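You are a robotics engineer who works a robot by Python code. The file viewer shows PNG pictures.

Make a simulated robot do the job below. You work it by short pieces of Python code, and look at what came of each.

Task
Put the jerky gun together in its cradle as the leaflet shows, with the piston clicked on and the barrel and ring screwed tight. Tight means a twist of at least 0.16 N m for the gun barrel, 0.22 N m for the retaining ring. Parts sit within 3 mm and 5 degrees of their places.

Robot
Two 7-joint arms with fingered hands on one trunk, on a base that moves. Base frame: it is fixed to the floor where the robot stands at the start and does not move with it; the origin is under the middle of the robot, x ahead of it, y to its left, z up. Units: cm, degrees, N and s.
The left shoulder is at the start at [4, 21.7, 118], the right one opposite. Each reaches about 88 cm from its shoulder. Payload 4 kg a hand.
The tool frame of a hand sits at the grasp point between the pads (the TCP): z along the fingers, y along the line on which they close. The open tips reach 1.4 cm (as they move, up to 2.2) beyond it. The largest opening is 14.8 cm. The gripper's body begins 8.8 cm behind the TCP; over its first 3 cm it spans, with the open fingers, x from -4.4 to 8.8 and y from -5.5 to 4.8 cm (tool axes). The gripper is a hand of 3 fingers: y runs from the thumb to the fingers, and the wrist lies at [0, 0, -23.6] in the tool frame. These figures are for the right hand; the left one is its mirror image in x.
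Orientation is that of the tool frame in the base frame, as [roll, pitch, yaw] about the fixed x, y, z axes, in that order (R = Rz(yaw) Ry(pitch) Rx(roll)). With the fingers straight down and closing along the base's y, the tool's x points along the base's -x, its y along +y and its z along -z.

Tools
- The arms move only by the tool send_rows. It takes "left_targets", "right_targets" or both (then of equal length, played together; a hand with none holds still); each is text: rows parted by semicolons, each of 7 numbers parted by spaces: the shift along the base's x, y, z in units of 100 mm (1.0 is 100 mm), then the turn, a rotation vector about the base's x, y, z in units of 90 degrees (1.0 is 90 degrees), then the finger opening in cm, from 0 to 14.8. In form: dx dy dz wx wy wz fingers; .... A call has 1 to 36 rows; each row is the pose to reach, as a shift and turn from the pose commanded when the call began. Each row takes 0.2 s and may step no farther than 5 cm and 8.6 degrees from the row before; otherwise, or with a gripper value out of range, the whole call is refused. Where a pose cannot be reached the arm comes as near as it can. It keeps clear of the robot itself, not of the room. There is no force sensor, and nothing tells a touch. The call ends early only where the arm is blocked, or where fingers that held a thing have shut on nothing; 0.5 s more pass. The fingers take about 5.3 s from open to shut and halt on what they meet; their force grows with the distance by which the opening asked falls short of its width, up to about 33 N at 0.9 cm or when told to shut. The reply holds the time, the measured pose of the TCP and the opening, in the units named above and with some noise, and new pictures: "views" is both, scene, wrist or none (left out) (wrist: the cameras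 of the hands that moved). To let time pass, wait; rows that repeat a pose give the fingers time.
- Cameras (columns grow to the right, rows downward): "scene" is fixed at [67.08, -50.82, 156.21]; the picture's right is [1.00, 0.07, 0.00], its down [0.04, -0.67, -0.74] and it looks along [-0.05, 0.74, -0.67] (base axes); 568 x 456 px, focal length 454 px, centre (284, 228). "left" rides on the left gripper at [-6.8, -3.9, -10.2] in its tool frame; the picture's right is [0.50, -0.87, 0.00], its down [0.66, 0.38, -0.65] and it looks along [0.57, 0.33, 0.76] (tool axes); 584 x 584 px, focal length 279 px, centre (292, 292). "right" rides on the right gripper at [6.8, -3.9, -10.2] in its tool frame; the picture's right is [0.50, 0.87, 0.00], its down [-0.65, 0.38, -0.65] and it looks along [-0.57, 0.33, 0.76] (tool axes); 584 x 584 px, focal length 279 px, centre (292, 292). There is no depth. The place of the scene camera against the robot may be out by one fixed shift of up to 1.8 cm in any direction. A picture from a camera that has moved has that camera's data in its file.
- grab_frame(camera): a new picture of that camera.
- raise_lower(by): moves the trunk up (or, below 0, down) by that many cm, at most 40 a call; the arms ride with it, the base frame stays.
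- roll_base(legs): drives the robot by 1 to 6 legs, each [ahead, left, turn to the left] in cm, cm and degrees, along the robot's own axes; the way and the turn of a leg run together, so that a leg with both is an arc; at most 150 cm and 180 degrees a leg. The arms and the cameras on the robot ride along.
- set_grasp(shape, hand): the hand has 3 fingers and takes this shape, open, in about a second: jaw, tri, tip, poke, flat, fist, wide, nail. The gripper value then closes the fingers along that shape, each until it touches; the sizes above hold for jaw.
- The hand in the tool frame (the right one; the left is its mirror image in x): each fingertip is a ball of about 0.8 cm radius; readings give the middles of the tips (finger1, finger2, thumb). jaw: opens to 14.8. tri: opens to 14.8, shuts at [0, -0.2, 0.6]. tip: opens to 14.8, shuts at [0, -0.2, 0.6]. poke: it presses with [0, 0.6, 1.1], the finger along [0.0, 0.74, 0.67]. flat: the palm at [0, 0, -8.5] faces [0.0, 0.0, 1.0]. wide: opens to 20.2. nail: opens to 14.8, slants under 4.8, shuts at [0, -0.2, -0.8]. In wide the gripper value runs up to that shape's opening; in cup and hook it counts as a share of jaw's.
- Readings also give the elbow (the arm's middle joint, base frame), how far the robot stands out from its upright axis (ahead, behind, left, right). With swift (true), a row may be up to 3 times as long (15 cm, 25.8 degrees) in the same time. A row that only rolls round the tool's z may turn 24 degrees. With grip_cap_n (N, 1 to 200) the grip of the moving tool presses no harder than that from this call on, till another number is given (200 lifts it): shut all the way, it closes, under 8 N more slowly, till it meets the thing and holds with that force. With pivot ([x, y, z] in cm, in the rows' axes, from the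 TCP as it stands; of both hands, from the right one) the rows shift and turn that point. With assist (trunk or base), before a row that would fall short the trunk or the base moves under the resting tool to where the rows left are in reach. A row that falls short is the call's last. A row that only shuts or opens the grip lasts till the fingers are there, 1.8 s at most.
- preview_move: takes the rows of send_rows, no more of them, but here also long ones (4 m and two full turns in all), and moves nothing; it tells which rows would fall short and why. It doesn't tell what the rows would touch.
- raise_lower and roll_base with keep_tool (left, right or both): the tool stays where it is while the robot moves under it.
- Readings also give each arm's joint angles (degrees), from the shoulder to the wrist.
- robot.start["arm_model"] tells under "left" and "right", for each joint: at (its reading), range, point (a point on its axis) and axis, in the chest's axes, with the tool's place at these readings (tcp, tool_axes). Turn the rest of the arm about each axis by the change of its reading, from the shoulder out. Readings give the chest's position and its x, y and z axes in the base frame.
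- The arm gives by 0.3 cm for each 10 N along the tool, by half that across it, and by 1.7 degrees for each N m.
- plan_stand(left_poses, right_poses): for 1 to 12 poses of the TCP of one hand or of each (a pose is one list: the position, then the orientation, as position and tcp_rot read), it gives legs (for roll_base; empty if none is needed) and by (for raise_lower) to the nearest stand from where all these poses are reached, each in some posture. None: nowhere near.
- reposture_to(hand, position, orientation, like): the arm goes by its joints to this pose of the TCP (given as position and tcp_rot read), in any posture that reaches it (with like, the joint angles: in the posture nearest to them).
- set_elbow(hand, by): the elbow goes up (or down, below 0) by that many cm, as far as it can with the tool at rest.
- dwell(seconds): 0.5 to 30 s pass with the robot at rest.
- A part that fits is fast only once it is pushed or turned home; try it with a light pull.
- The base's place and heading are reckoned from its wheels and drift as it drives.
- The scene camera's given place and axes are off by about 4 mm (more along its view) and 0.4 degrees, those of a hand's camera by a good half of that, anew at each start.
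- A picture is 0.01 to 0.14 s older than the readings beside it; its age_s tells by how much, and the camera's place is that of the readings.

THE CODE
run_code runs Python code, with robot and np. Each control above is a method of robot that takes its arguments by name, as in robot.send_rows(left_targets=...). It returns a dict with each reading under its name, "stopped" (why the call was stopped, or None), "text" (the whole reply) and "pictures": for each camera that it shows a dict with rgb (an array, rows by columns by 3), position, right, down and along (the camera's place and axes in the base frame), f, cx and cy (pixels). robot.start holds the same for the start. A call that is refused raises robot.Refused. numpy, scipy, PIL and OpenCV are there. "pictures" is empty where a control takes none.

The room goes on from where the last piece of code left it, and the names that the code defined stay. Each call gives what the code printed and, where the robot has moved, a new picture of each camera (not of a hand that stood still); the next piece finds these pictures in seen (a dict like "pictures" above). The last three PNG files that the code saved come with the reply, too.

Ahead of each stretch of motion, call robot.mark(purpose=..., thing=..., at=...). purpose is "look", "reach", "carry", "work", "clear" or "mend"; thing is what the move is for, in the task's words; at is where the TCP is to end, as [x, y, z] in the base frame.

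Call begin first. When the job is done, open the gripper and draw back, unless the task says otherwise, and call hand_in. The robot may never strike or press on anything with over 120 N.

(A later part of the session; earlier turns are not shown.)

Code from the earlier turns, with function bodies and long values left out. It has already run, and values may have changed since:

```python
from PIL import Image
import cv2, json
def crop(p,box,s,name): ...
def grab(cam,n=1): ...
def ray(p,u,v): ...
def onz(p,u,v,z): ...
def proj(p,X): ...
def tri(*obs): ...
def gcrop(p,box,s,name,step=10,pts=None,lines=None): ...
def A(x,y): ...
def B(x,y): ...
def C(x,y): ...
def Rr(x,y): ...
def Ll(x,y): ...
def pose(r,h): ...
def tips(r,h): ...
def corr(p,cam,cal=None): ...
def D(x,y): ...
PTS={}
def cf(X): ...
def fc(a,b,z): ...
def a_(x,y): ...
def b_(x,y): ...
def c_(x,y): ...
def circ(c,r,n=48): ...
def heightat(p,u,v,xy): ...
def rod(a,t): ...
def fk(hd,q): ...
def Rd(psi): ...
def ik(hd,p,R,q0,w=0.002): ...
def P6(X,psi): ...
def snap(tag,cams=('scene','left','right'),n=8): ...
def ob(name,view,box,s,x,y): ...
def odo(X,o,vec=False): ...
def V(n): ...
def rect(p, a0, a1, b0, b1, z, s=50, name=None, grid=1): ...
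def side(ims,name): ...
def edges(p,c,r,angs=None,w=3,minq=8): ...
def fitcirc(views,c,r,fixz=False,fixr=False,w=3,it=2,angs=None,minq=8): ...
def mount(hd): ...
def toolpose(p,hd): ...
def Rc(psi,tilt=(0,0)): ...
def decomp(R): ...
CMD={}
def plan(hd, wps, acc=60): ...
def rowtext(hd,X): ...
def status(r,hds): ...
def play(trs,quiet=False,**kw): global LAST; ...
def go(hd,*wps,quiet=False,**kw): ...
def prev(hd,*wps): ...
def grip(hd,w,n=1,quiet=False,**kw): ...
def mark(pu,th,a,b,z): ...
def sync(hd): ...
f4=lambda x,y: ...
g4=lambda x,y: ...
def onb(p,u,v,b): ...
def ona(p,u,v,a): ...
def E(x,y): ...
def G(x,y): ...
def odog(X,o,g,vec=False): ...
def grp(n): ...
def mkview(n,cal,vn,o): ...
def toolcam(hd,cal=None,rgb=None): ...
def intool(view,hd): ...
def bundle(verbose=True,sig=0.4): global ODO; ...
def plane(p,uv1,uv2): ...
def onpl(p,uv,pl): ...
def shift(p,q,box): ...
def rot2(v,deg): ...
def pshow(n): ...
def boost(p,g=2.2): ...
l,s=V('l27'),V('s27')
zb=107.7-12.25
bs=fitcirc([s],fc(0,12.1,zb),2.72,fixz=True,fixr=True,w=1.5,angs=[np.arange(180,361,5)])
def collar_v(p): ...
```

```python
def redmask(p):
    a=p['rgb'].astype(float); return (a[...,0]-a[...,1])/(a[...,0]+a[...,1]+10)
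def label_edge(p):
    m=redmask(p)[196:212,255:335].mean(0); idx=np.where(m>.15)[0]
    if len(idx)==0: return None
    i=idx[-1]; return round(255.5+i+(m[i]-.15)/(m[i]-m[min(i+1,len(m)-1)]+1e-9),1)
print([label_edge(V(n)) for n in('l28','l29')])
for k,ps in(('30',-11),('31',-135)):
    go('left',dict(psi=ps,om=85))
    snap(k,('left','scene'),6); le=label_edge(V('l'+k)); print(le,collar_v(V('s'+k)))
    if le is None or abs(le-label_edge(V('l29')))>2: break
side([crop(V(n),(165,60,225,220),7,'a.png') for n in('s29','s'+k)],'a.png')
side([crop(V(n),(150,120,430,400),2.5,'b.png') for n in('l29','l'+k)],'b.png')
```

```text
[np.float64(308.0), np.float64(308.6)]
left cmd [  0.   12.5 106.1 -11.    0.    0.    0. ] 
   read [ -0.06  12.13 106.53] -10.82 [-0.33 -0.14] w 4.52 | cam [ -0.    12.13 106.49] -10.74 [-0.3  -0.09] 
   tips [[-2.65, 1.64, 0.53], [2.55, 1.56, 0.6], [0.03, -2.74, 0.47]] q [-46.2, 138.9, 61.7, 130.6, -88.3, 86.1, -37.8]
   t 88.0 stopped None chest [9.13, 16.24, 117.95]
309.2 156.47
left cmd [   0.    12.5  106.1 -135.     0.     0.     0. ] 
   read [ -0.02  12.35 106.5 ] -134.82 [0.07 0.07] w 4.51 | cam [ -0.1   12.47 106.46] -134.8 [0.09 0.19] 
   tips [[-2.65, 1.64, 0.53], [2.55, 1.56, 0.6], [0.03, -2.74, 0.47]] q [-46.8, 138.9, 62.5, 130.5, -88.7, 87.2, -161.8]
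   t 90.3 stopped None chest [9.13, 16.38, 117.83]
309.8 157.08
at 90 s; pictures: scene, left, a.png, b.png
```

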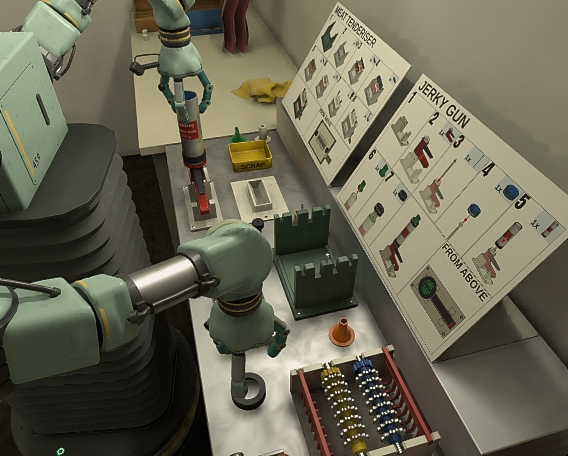

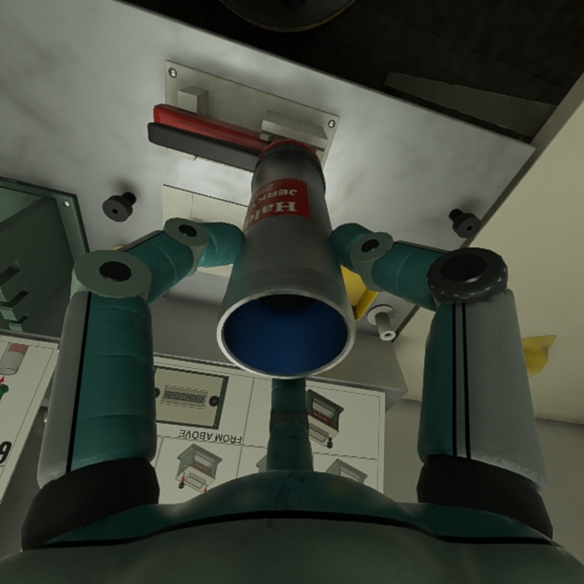

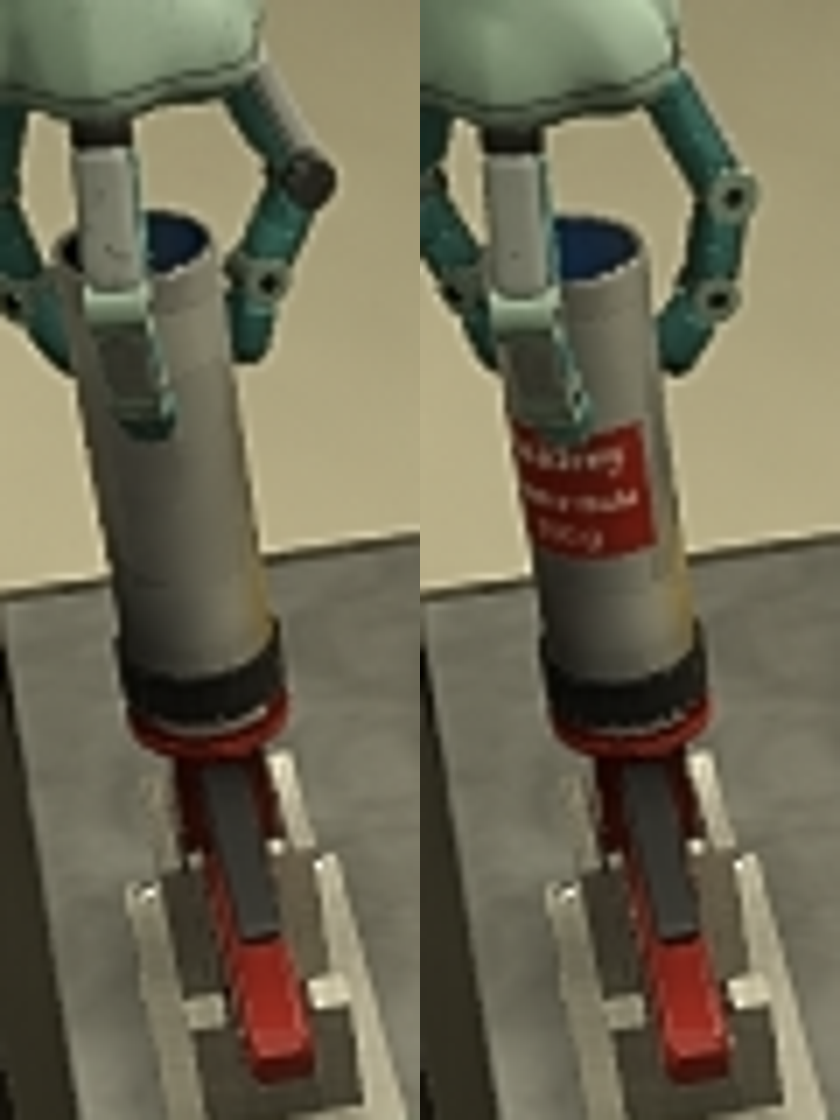

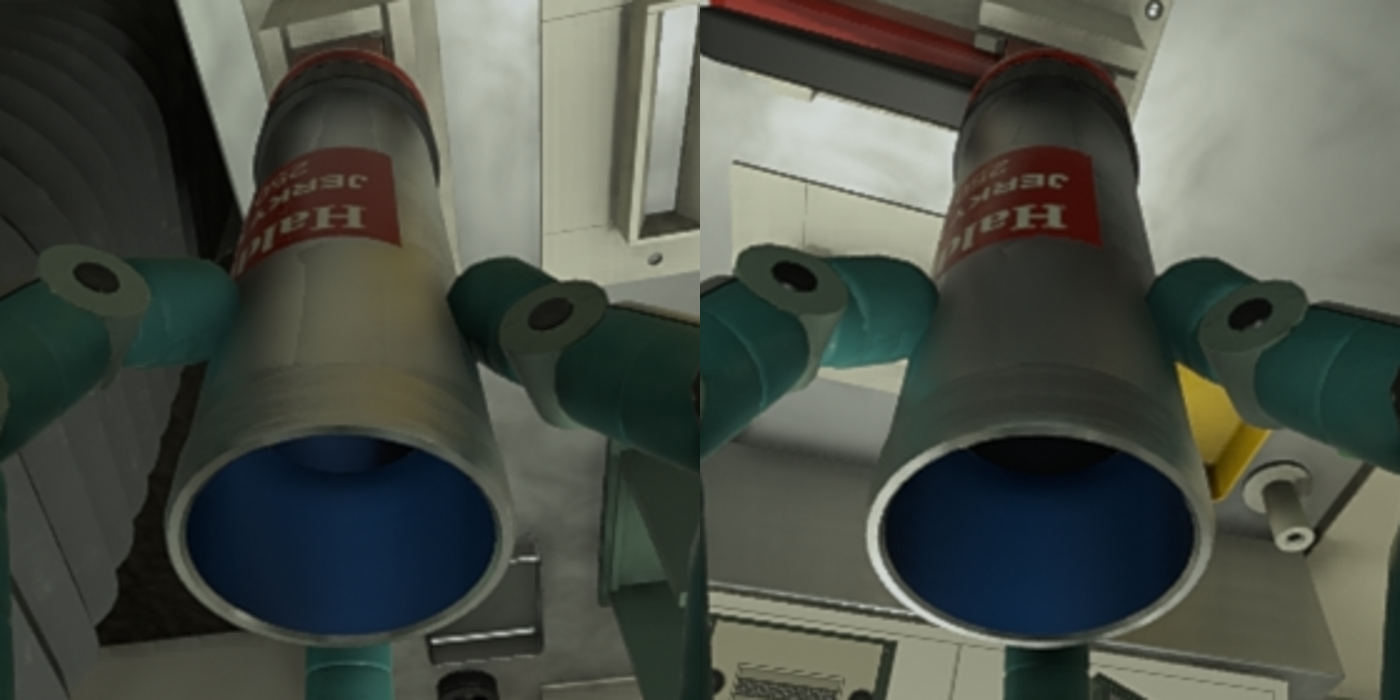

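```python
grip('left',6.2,quiet=True)
go('left',dict(psi=186,om=115))
snap('32',('left','scene'),6); print(collar_v(V('s32')))
grip('left',0,grip_cap_n=13)
snap('33',('left','scene'),6); print(label_edge(V('l33')),collar_v(V('s33')))
side([crop(V(n),(175,140,215,180),12,'a.png') for n in('s28','s30','s32')],'a.png')
side([crop(V(n),(150,120,430,400),2.5,'b.png') for n in('l32','l33')],'b.png')
```

```text
left cmd [  0.   12.5 106.1 186.    0.    0.    6.2] 
   read [ -0.03  12.28 106.44] -174.02 [-0.22  0.18] w 6.3 | cam [ -0.1   12.32 106.19] -174.05 [-0.21  0.28] 
   tips [[-3.4, 2.03, 0.47], [3.38, 1.96, 0.6], [0.0, -3.92, 0.59]] q [-44.8, 139.6, 59.3, 130.7, -87.0, 84.0, 159.0]
   t 95.2 stopped None chest [9.16, 16.38, 117.92]
157.12
left cmd [  0.   12.5 106.1 186.    0.    0.    0. ] 
   read [ -0.03  12.28 106.39] -174.12 [-0.22  0.18] w 4.65 | cam [ -0.1   12.32 106.14] -174.19 [-0.2  0.3] 
   tips [[-2.88, 1.64, 0.45], [2.54, 1.42, 0.43], [-0.05, -2.96, 0.56]] q [-44.9, 139.7, 59.3, 130.7, -87.0, 84.0, 158.9]
   t 96.8 stopped None chest [9.18, 16.38, 117.92]
273.9 157.23
at 97 s; pictures: scene, left, a.png, b.png
```

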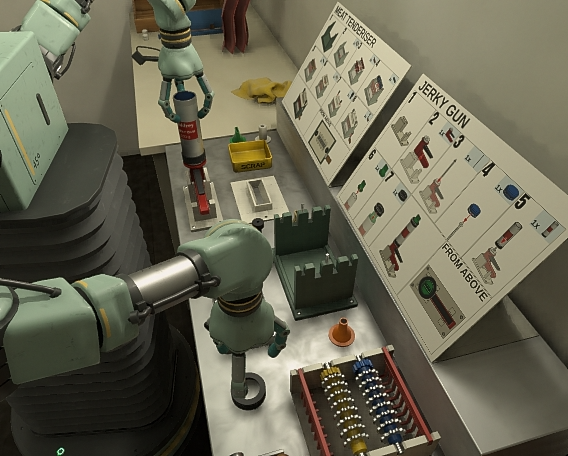

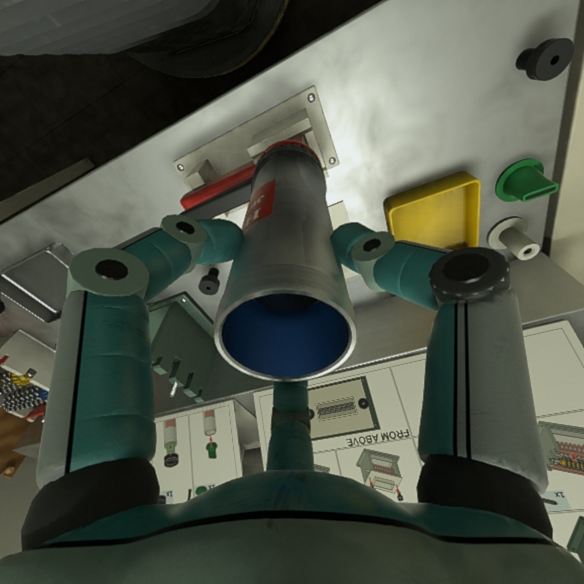

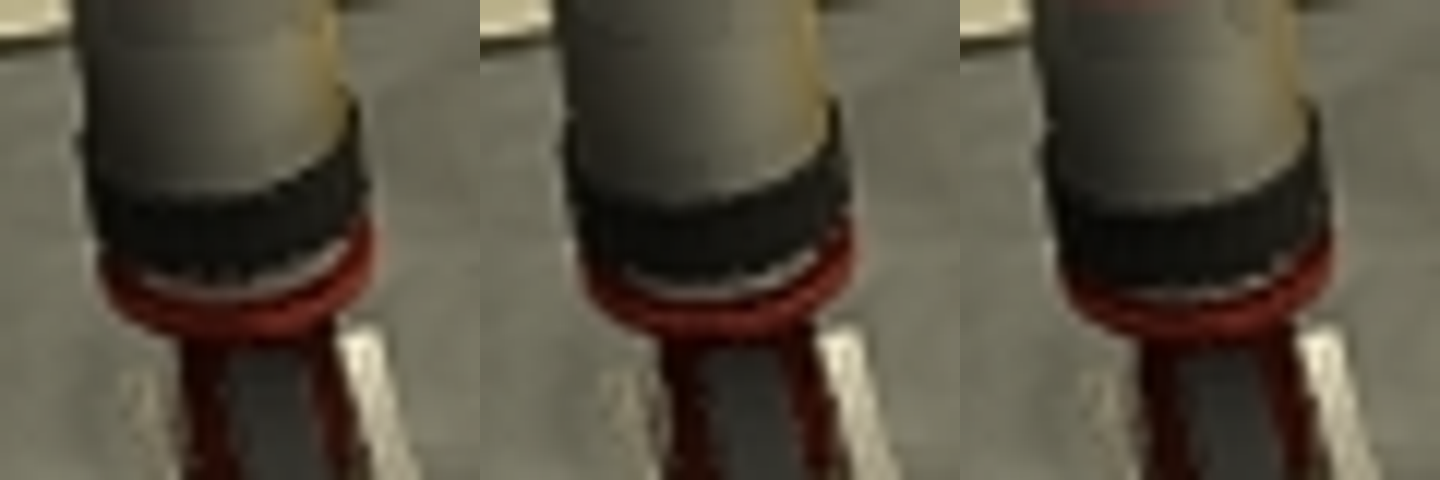

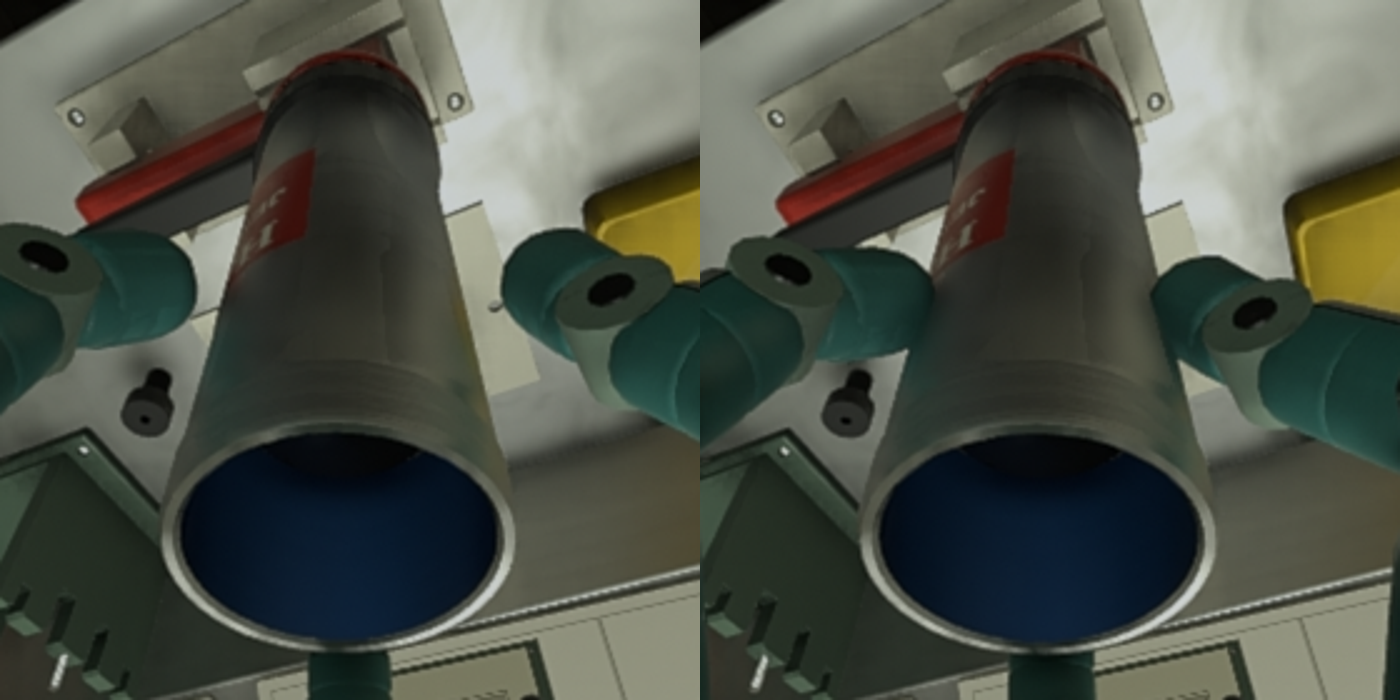

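```python
def twist(hd,psi,dz=0,om=85,**kw):
    X=[]
    if dz:
        x=CMD[hd].copy(); x[2]+=dz; x[3]-=6; X.append(x)
    x0=X[-1] if X else CMD[hd].copy(); n=int(np.ceil(abs(psi-x0[3])/(om*.2)))
    for i in range(1,n+1):
        x=x0.copy(); x[3]+=(psi-x0[3])*i/n; X.append(x)
    return play({hd:np.array(X)},**kw)
le0=label_edge(V('l33'))
for k,ps,dz in(('34',86,-.25),('35',6,-.07),('36',-65,-.07),('37',-135,0)):
    twist('left',ps,dz)
    snap(k,('left','scene'),6); le=label_edge(V('l'+k)); print(le,collar_v(V('s'+k)))
    if le is None or abs(le-le0)>2.5: break
    le0=le
side([crop(V(n),(175,140,215,220),12,'a.png') for n in('s33','s'+k)],'a.png')
side([crop(V(n),(150,120,430,400),2.5,'b.png') for n in('l33','l'+k)],'b.png')
```

```text
left cmd [  0.    12.5  105.85  86.     0.     0.     0.  ] 
   read [  0.11  12.19 106.11] 85.78 [-0.1   0.01] w 4.66 | cam [ -0.02  12.42 106.03] 85.89 [0.18 0.06] 
   tips [[-2.71, 1.51, 0.47], [2.57, 1.52, 0.46], [-0.05, -2.96, 0.56]] q [-46.3, 139.3, 60.9, 130.9, -88.3, 85.3, 59.5]
   t 98.8 stopped None chest [9.17, 16.35, 117.95]
332.3 157.23
at 99 s; pictures: scene, left, a.png, b.png
```

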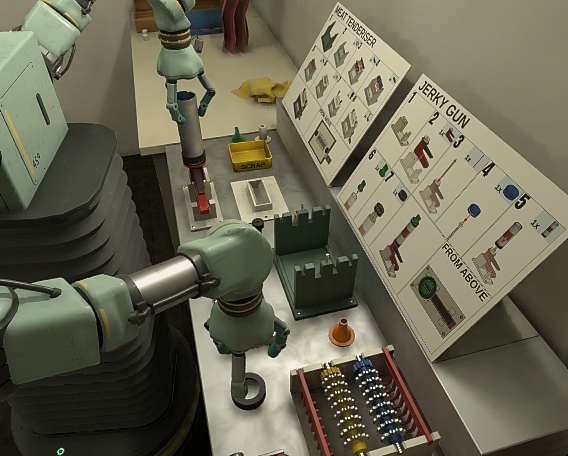

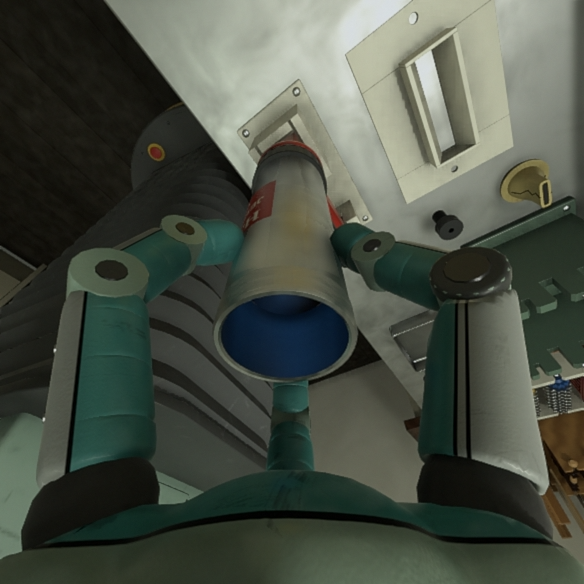

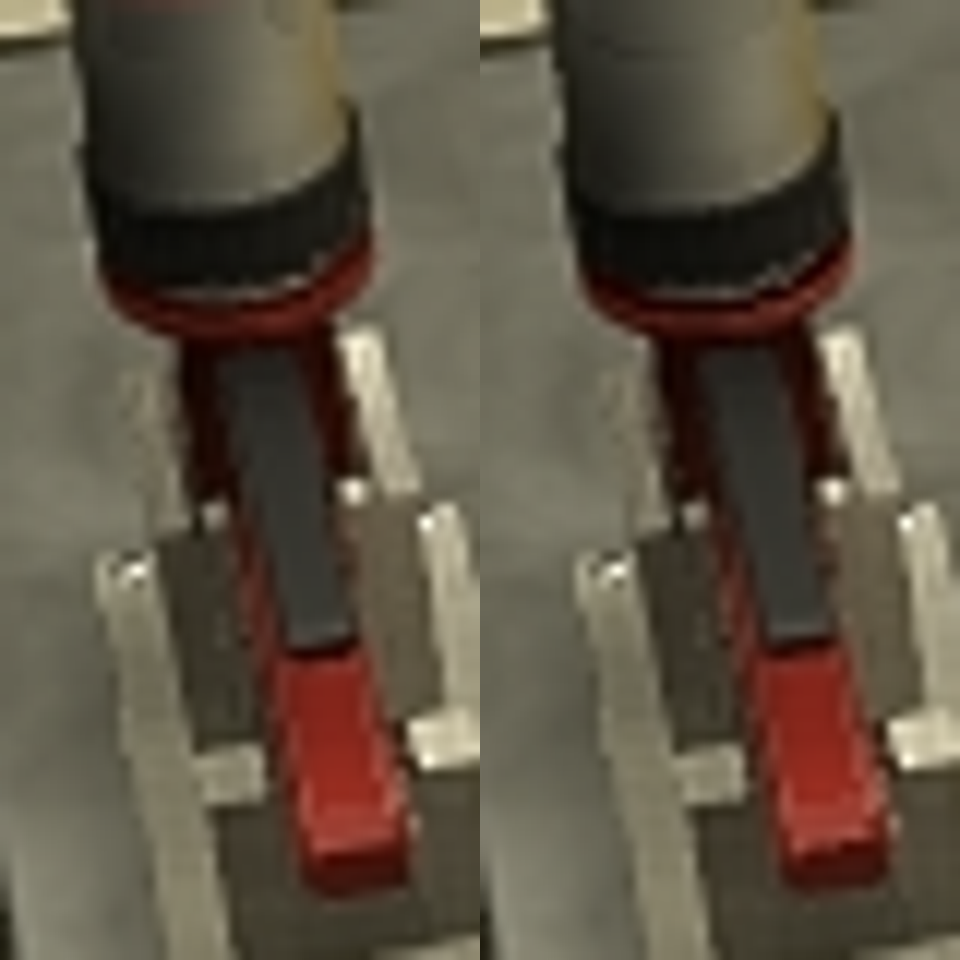

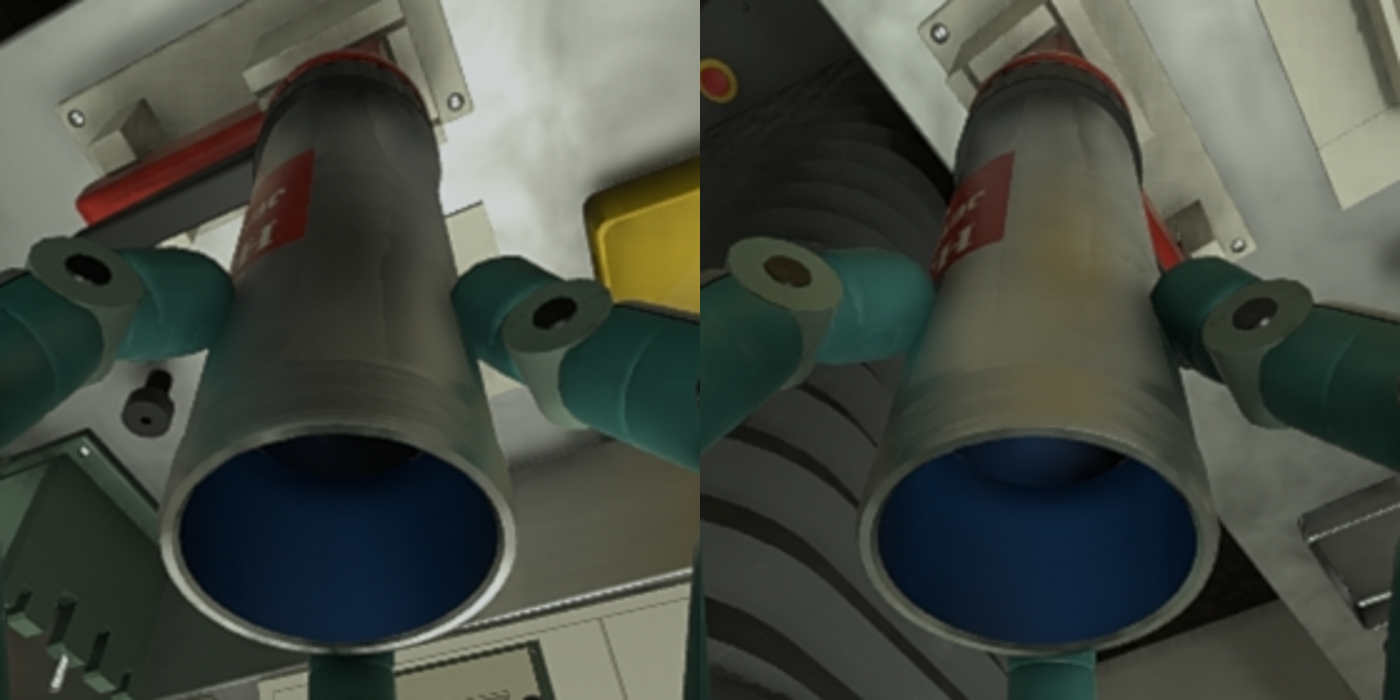

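```python
def label_edge(p):
    m=redmask(p)[196:212,256:322].mean(0); idx=np.where(m>.15)[0]
    if len(idx)==0: return None
    i=idx[-1]; return round(256.5+i+((m[i]-.15)/(m[i]-m[i+1]) if i+1<len(m) else 0),1)
le0=label_edge(V('l34')); print(le0)
for k,ps,dz in(('35',6,-.1),('36',-65,-.07),('37',-135,0)):
    twist('left',ps,dz)
    snap(k,('left','scene'),6); le=label_edge(V('l'+k)); print(le,collar_v(V('s'+k)))
    if le is None or abs(le-le0)>2.5: break
    le0=le
side([crop(V(n),(175,140,215,220),12,'a.png') for n in('s33','s'+k)],'a.png')
side([crop(V(n),(150,120,430,400),2.5,'b.png') for n in('l33','l'+k)],'b.png')
```

```text
272.4
left cmd [  0.    12.5  105.75   6.     0.     0.     0.  ] 
   read [ -0.13  12.21 106.04] 5.98 [0.28 0.23] w 4.66 | cam [ -0.04  12.17 105.94] 5.99 [0.19 0.2 ] 
   tips [[-2.76, 1.62, 0.55], [2.4, 1.52, 0.51], [-0.05, -2.96, 0.56]] q [-46.6, 139.4, 61.3, 130.8, -88.5, 85.8, -20.5]
   t 100.6 stopped None chest [9.15, 16.33, 117.89]
273.1 157.27
left cmd [  0.    12.5  105.68 -65.     0.     0.     0.  ] 
   read [ -0.13  12.2  106.07] -64.82 [0.27 0.13] w 4.66 | cam [ -0.19  12.26 105.9 ] -65.03 [ 0.19 -0.03] 
   tips [[-2.76, 1.62, 0.55], [2.4, 1.52, 0.51], [-0.05, -2.96, 0.56]] q [-47.0, 139.1, 61.8, 131.0, -89.0, 86.1, -91.1]
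   t 102.2 stopped None chest [9.13, 16.37, 117.89]
272.3 157.96
left cmd [   0.     12.5   105.68 -135.      0.      0.      0.  ] 
   read [ -0.13  12.35 105.9 ] -134.72 [0.28 0.14] w 4.66 | cam [ -0.25  12.49 105.83] -134.59 [0.23 0.14] 
   tips [[-2.72, 1.61, 0.48], [2.53, 1.51, 0.62], [-0.05, -2.96, 0.56]] q [-46.9, 139.2, 61.6, 131.0, -88.9, 86.1, -161.0]
   t 103.8 stopped None chest [9.19, 16.44, 117.86]
272.1 158.05
at 104 s; pictures: scene, left, a.png, b.png
```

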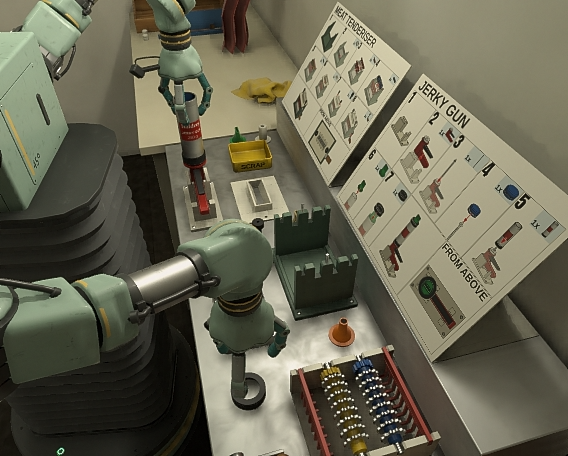

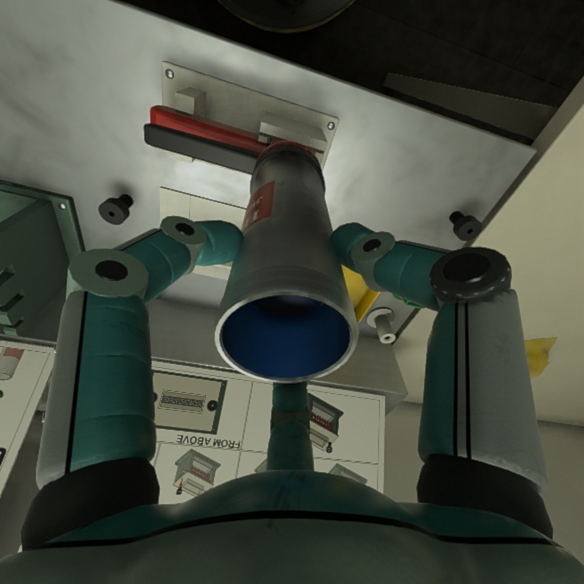

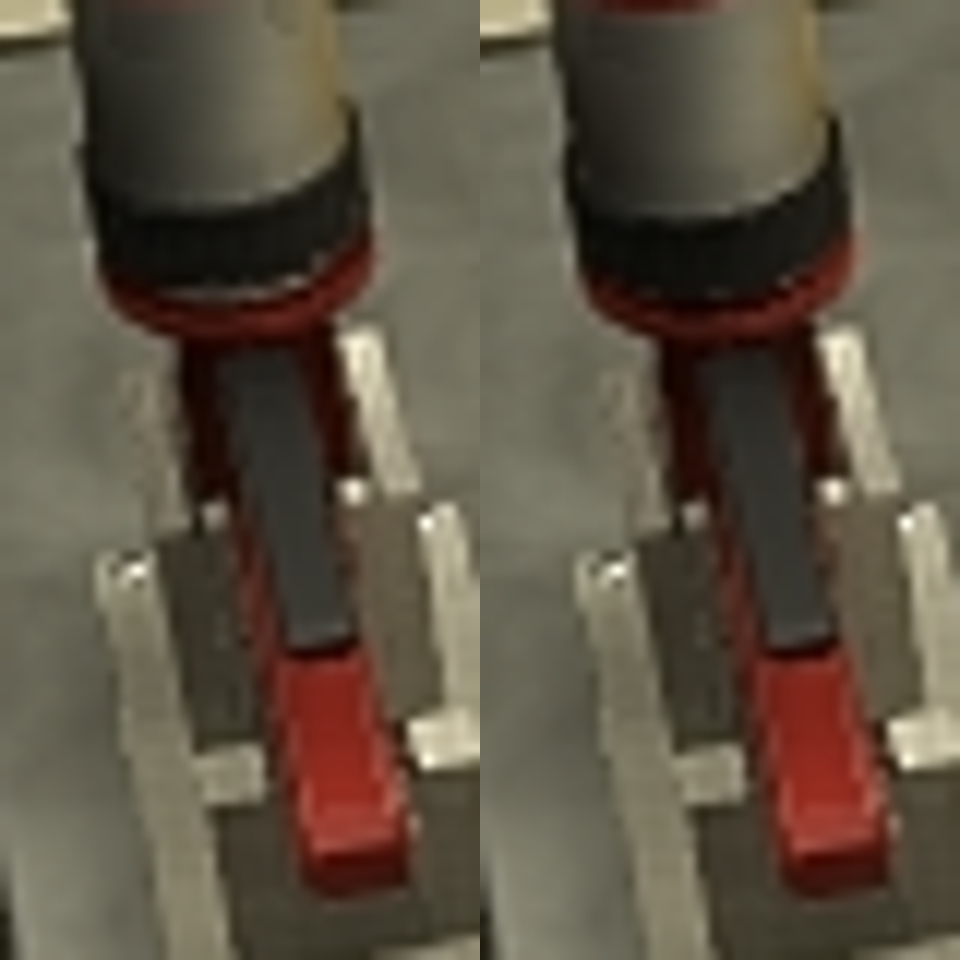

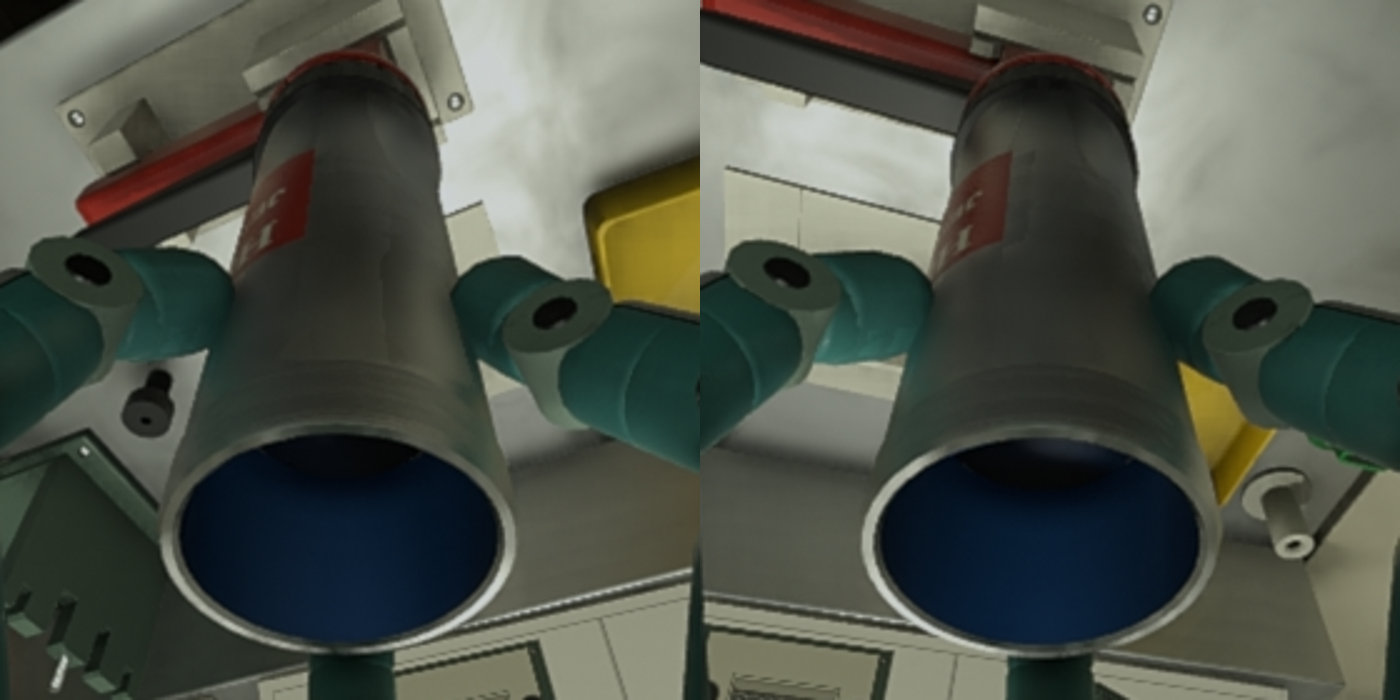

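```python
def unwrap(view,hd,r,z0,z1,c=(0,0),span=55):
    q=intool(view,hd); t0=np.arctan2(q['position'][1],q['position'][0])
    th,zz=np.meshgrid(t0+np.radians(np.arange(-span,span,.5)),np.arange(z0,z1,.03))
    X=np.stack([c[0]+r*np.cos(th),c[1]+r*np.sin(th),zz],-1); uv=proj(q,X)-.5
    return cv2.remap(q['rgb'],uv[...,0].astype('f4'),uv[...,1].astype('f4'),cv2.INTER_CUBIC)
def hp(a):
    g=np.log(a.astype('f4').mean(2)+3); g=g-cv2.GaussianBlur(g,(0,0),8); return Image.fromarray(np.clip(128+g*1500,0,255).astype(np.uint8)).convert('RGB')
grip('left',6.2,quiet=True)
go('left',dict(psi=188,om=115),quiet=True)
grip('left',0,grip_cap_n=13)
snap('38',('left','scene'),10); print(label_edge(V('l38')),collar_v(V('s38')))
twist('left',98,-.2)
snap('39',('left','scene'),10); print(label_edge(V('l39')),collar_v(V('s39')))
side([crop(V(n),(170,100,220,220),9,'a.png') for n in('s38','s39')],'a.png')
side([crop(V(n),(150,120,430,400),2.5,'b.png') for n in('l38','l39')],'b.png')
side([hp(unwrap(n,'left',2.45,-3,12.5)) for n in('l36','l37','l38','l39')],'c.png')
```

```text
left cmd [  0.    12.5  105.68 188.     0.     0.     0.  ] 
   read [ -0.03  12.27 105.9 ] -172.32 [0.17 0.22] w 4.44 | cam [ -0.13  12.38 105.66] -172.25 [0.18 0.22] 
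   tips [[-2.68, 1.6, 0.69], [2.59, 1.49, 0.58], [-0.09, -2.88, 0.63]] q [-45.5, 139.8, 59.3, 131.0, -87.7, 83.8, 161.5]
   t 110.2 stopped None chest [9.22, 16.43, 117.88]
None 158.05
left cmd [  0.    12.5  105.48  98.     0.     0.     0.  ] 
   read [ -0.18  12.16 105.74] 98.08 [ 0.21 -0.07] w 4.45 | cam [ -0.19  12.37 105.73] 97.93 [ 0.27 -0.2 ] 
   tips [[-2.58, 1.57, 0.64], [2.59, 1.49, 0.58], [-0.09, -2.88, 0.63]] q [-46.1, 139.7, 60.0, 131.5, -88.6, 84.0, 72.7]
   t 112.1 stopped None chest [9.21, 16.39, 118.01]
None 158.19
at 112 s; pictures: scene, left, a.png, b.png, c.png
```

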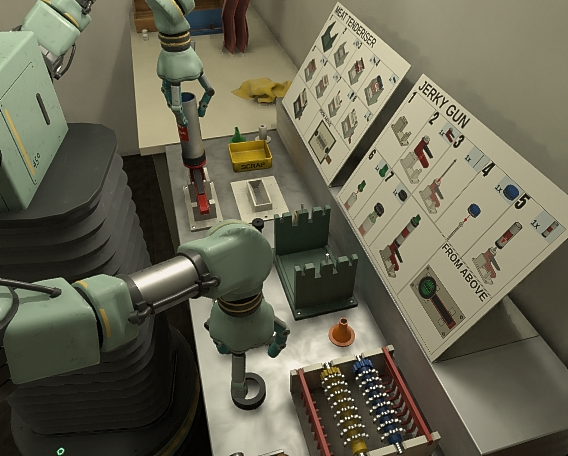

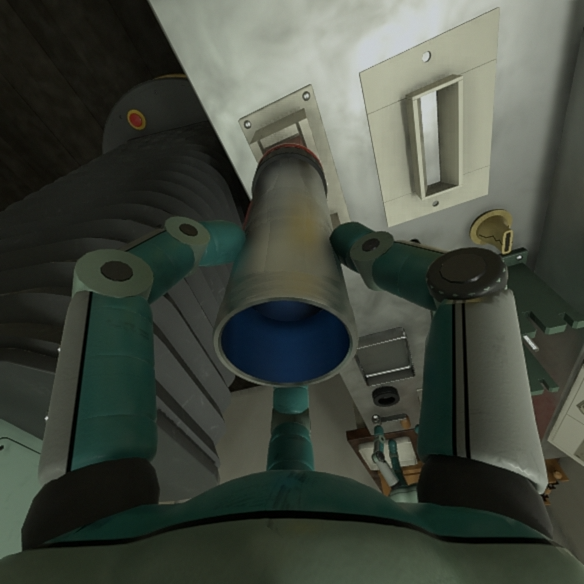

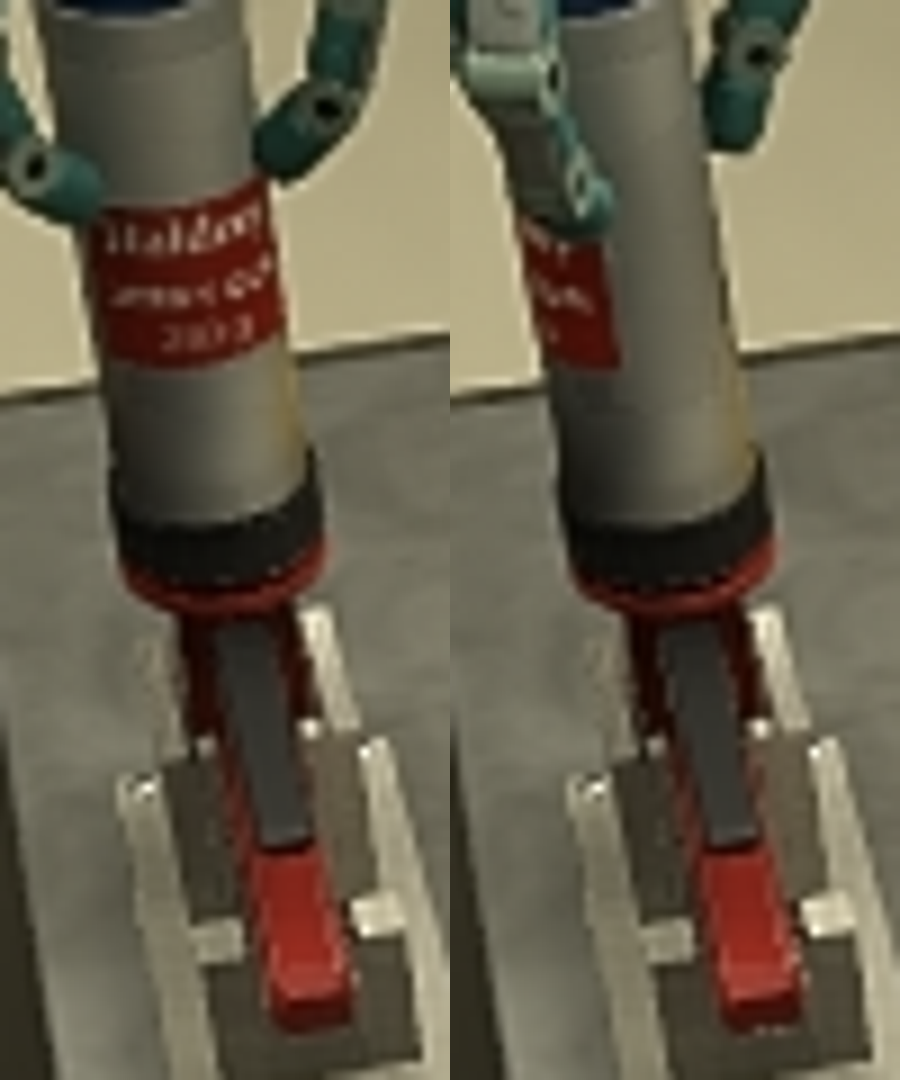

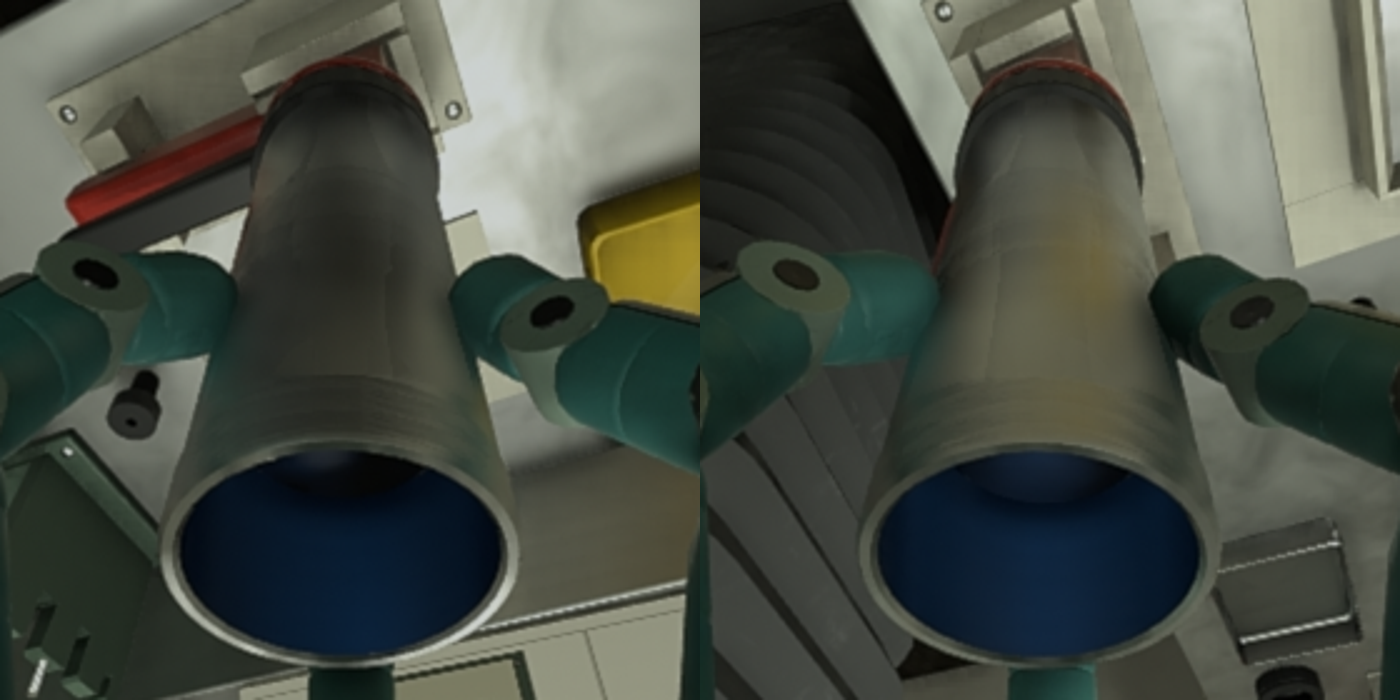

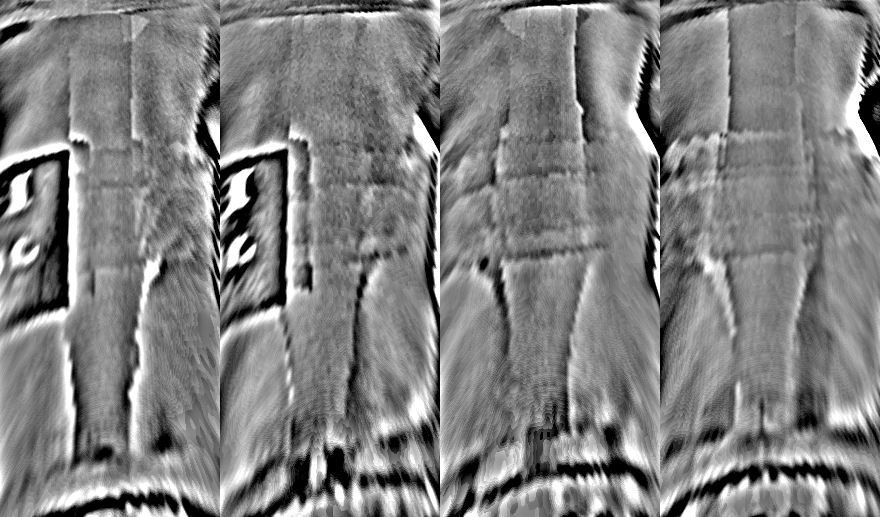

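```python
def sliver(p):
    m=redmask(p); return round(np.mean([m[v,int(252.5-(v-200)*.22)-2:int(252.5-(v-200)*.22)+2].max() for v in range(206,226)]),3)
print([sliver(V(n)) for n in('l38','l39')])
ks=['39']
for k,ps,dz in(('40',18,-.08),('41',-60,-.06),('42',-135,0)):
    twist('left',ps,dz); ks.append(k)
    snap(k,('left','scene'),6); sv=sliver(V('l'+k)); print(sv,collar_v(V('s'+k)))
    if sv<.1: break
side([crop(V('s'+n),(170,100,220,220),7,'a.png') for n in ks],'a.png')
side([crop(V(n),(150,120,430,400),2.5,'b.png') for n in('l39','l'+k)],'b.png')
```

```text
[np.float64(0.056), np.float64(0.166)]
left cmd [  0.   12.5 105.4  18.    0.    0.    0. ] 
   read [ -0.15  12.21 105.65] 17.88 [ 0.06 -0.19] w 4.45 | cam [ -0.02  12.24 105.58] 17.87 [ 0.03 -0.24] 
   tips [[-2.71, 1.57, 0.6], [2.59, 1.49, 0.58], [-0.09, -2.88, 0.63]] q [-46.5, 139.5, 60.4, 131.5, -88.9, 84.3, -7.3]
   t 113.9 stopped None chest [9.19, 16.38, 117.97]
0.072 158.31
at 114 s; pictures: scene, left, a.png, b.png
```

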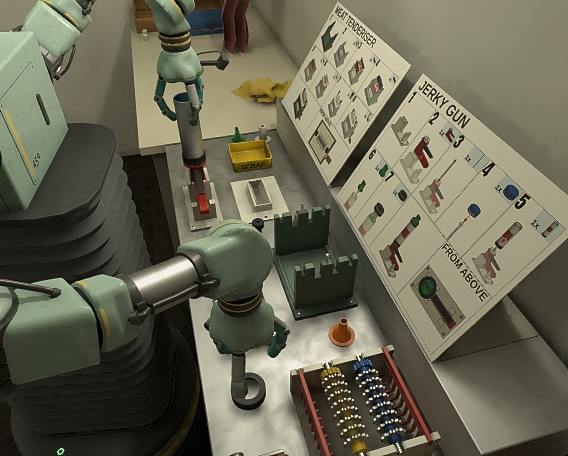

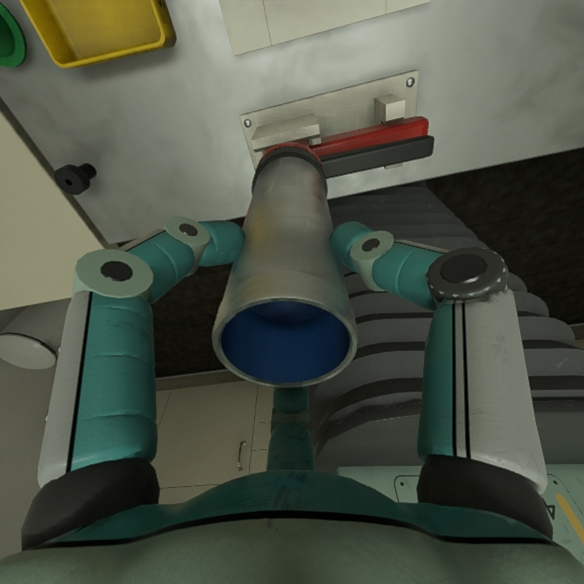

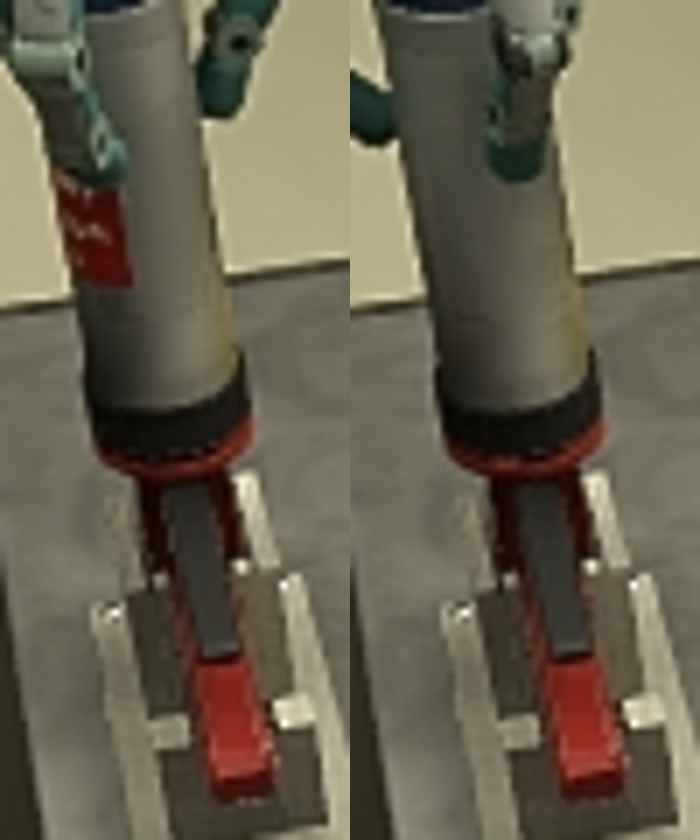

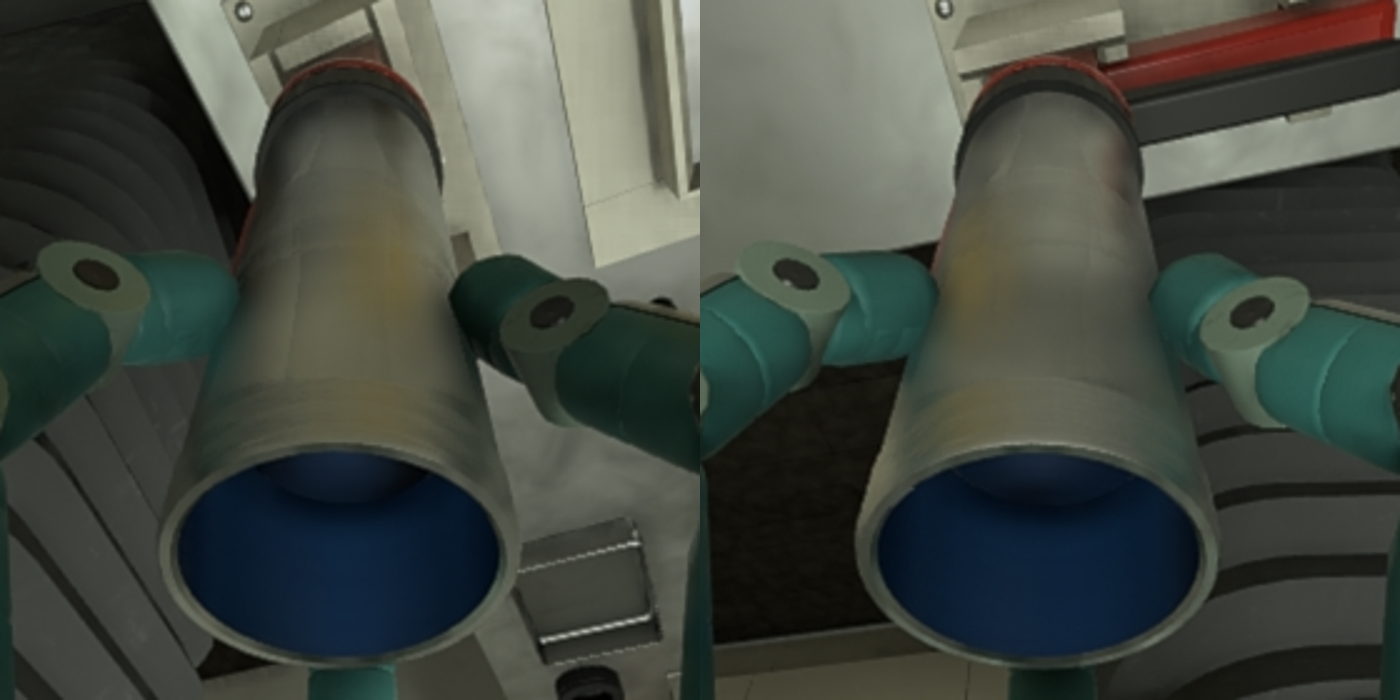

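```python
twist('left',-62,-.06); snap('41',('left','scene'),6); print(sliver(V('l41')),collar_v(V('s41')))
side([crop(V('s'+n),(170,100,220,220),8,'a.png') for n in ('40','41')],'a.png')
side([crop(V(n),(150,120,430,400),2.5,'b.png') for n in('l40','l41')],'b.png')
```

```text
left cmd [  0.    12.5  105.34 -62.     0.     0.     0.  ] 
   read [  0.09  12.24 105.56] -61.72 [-0.14  0.26] w 4.45 | cam [ -0.01  12.25 105.31] -61.77 [-0.14  0.22] 
   tips [[-2.75, 1.45, 0.6], [2.59, 1.49, 0.58], [-0.09, -2.88, 0.63]] q [-46.8, 139.3, 60.5, 131.3, -88.7, 84.4, -87.5]
   t 115.7 stopped None chest [9.18, 16.39, 117.96]
0.058 158.56
at 116 s; pictures: scene, left, a.png, b.png
```

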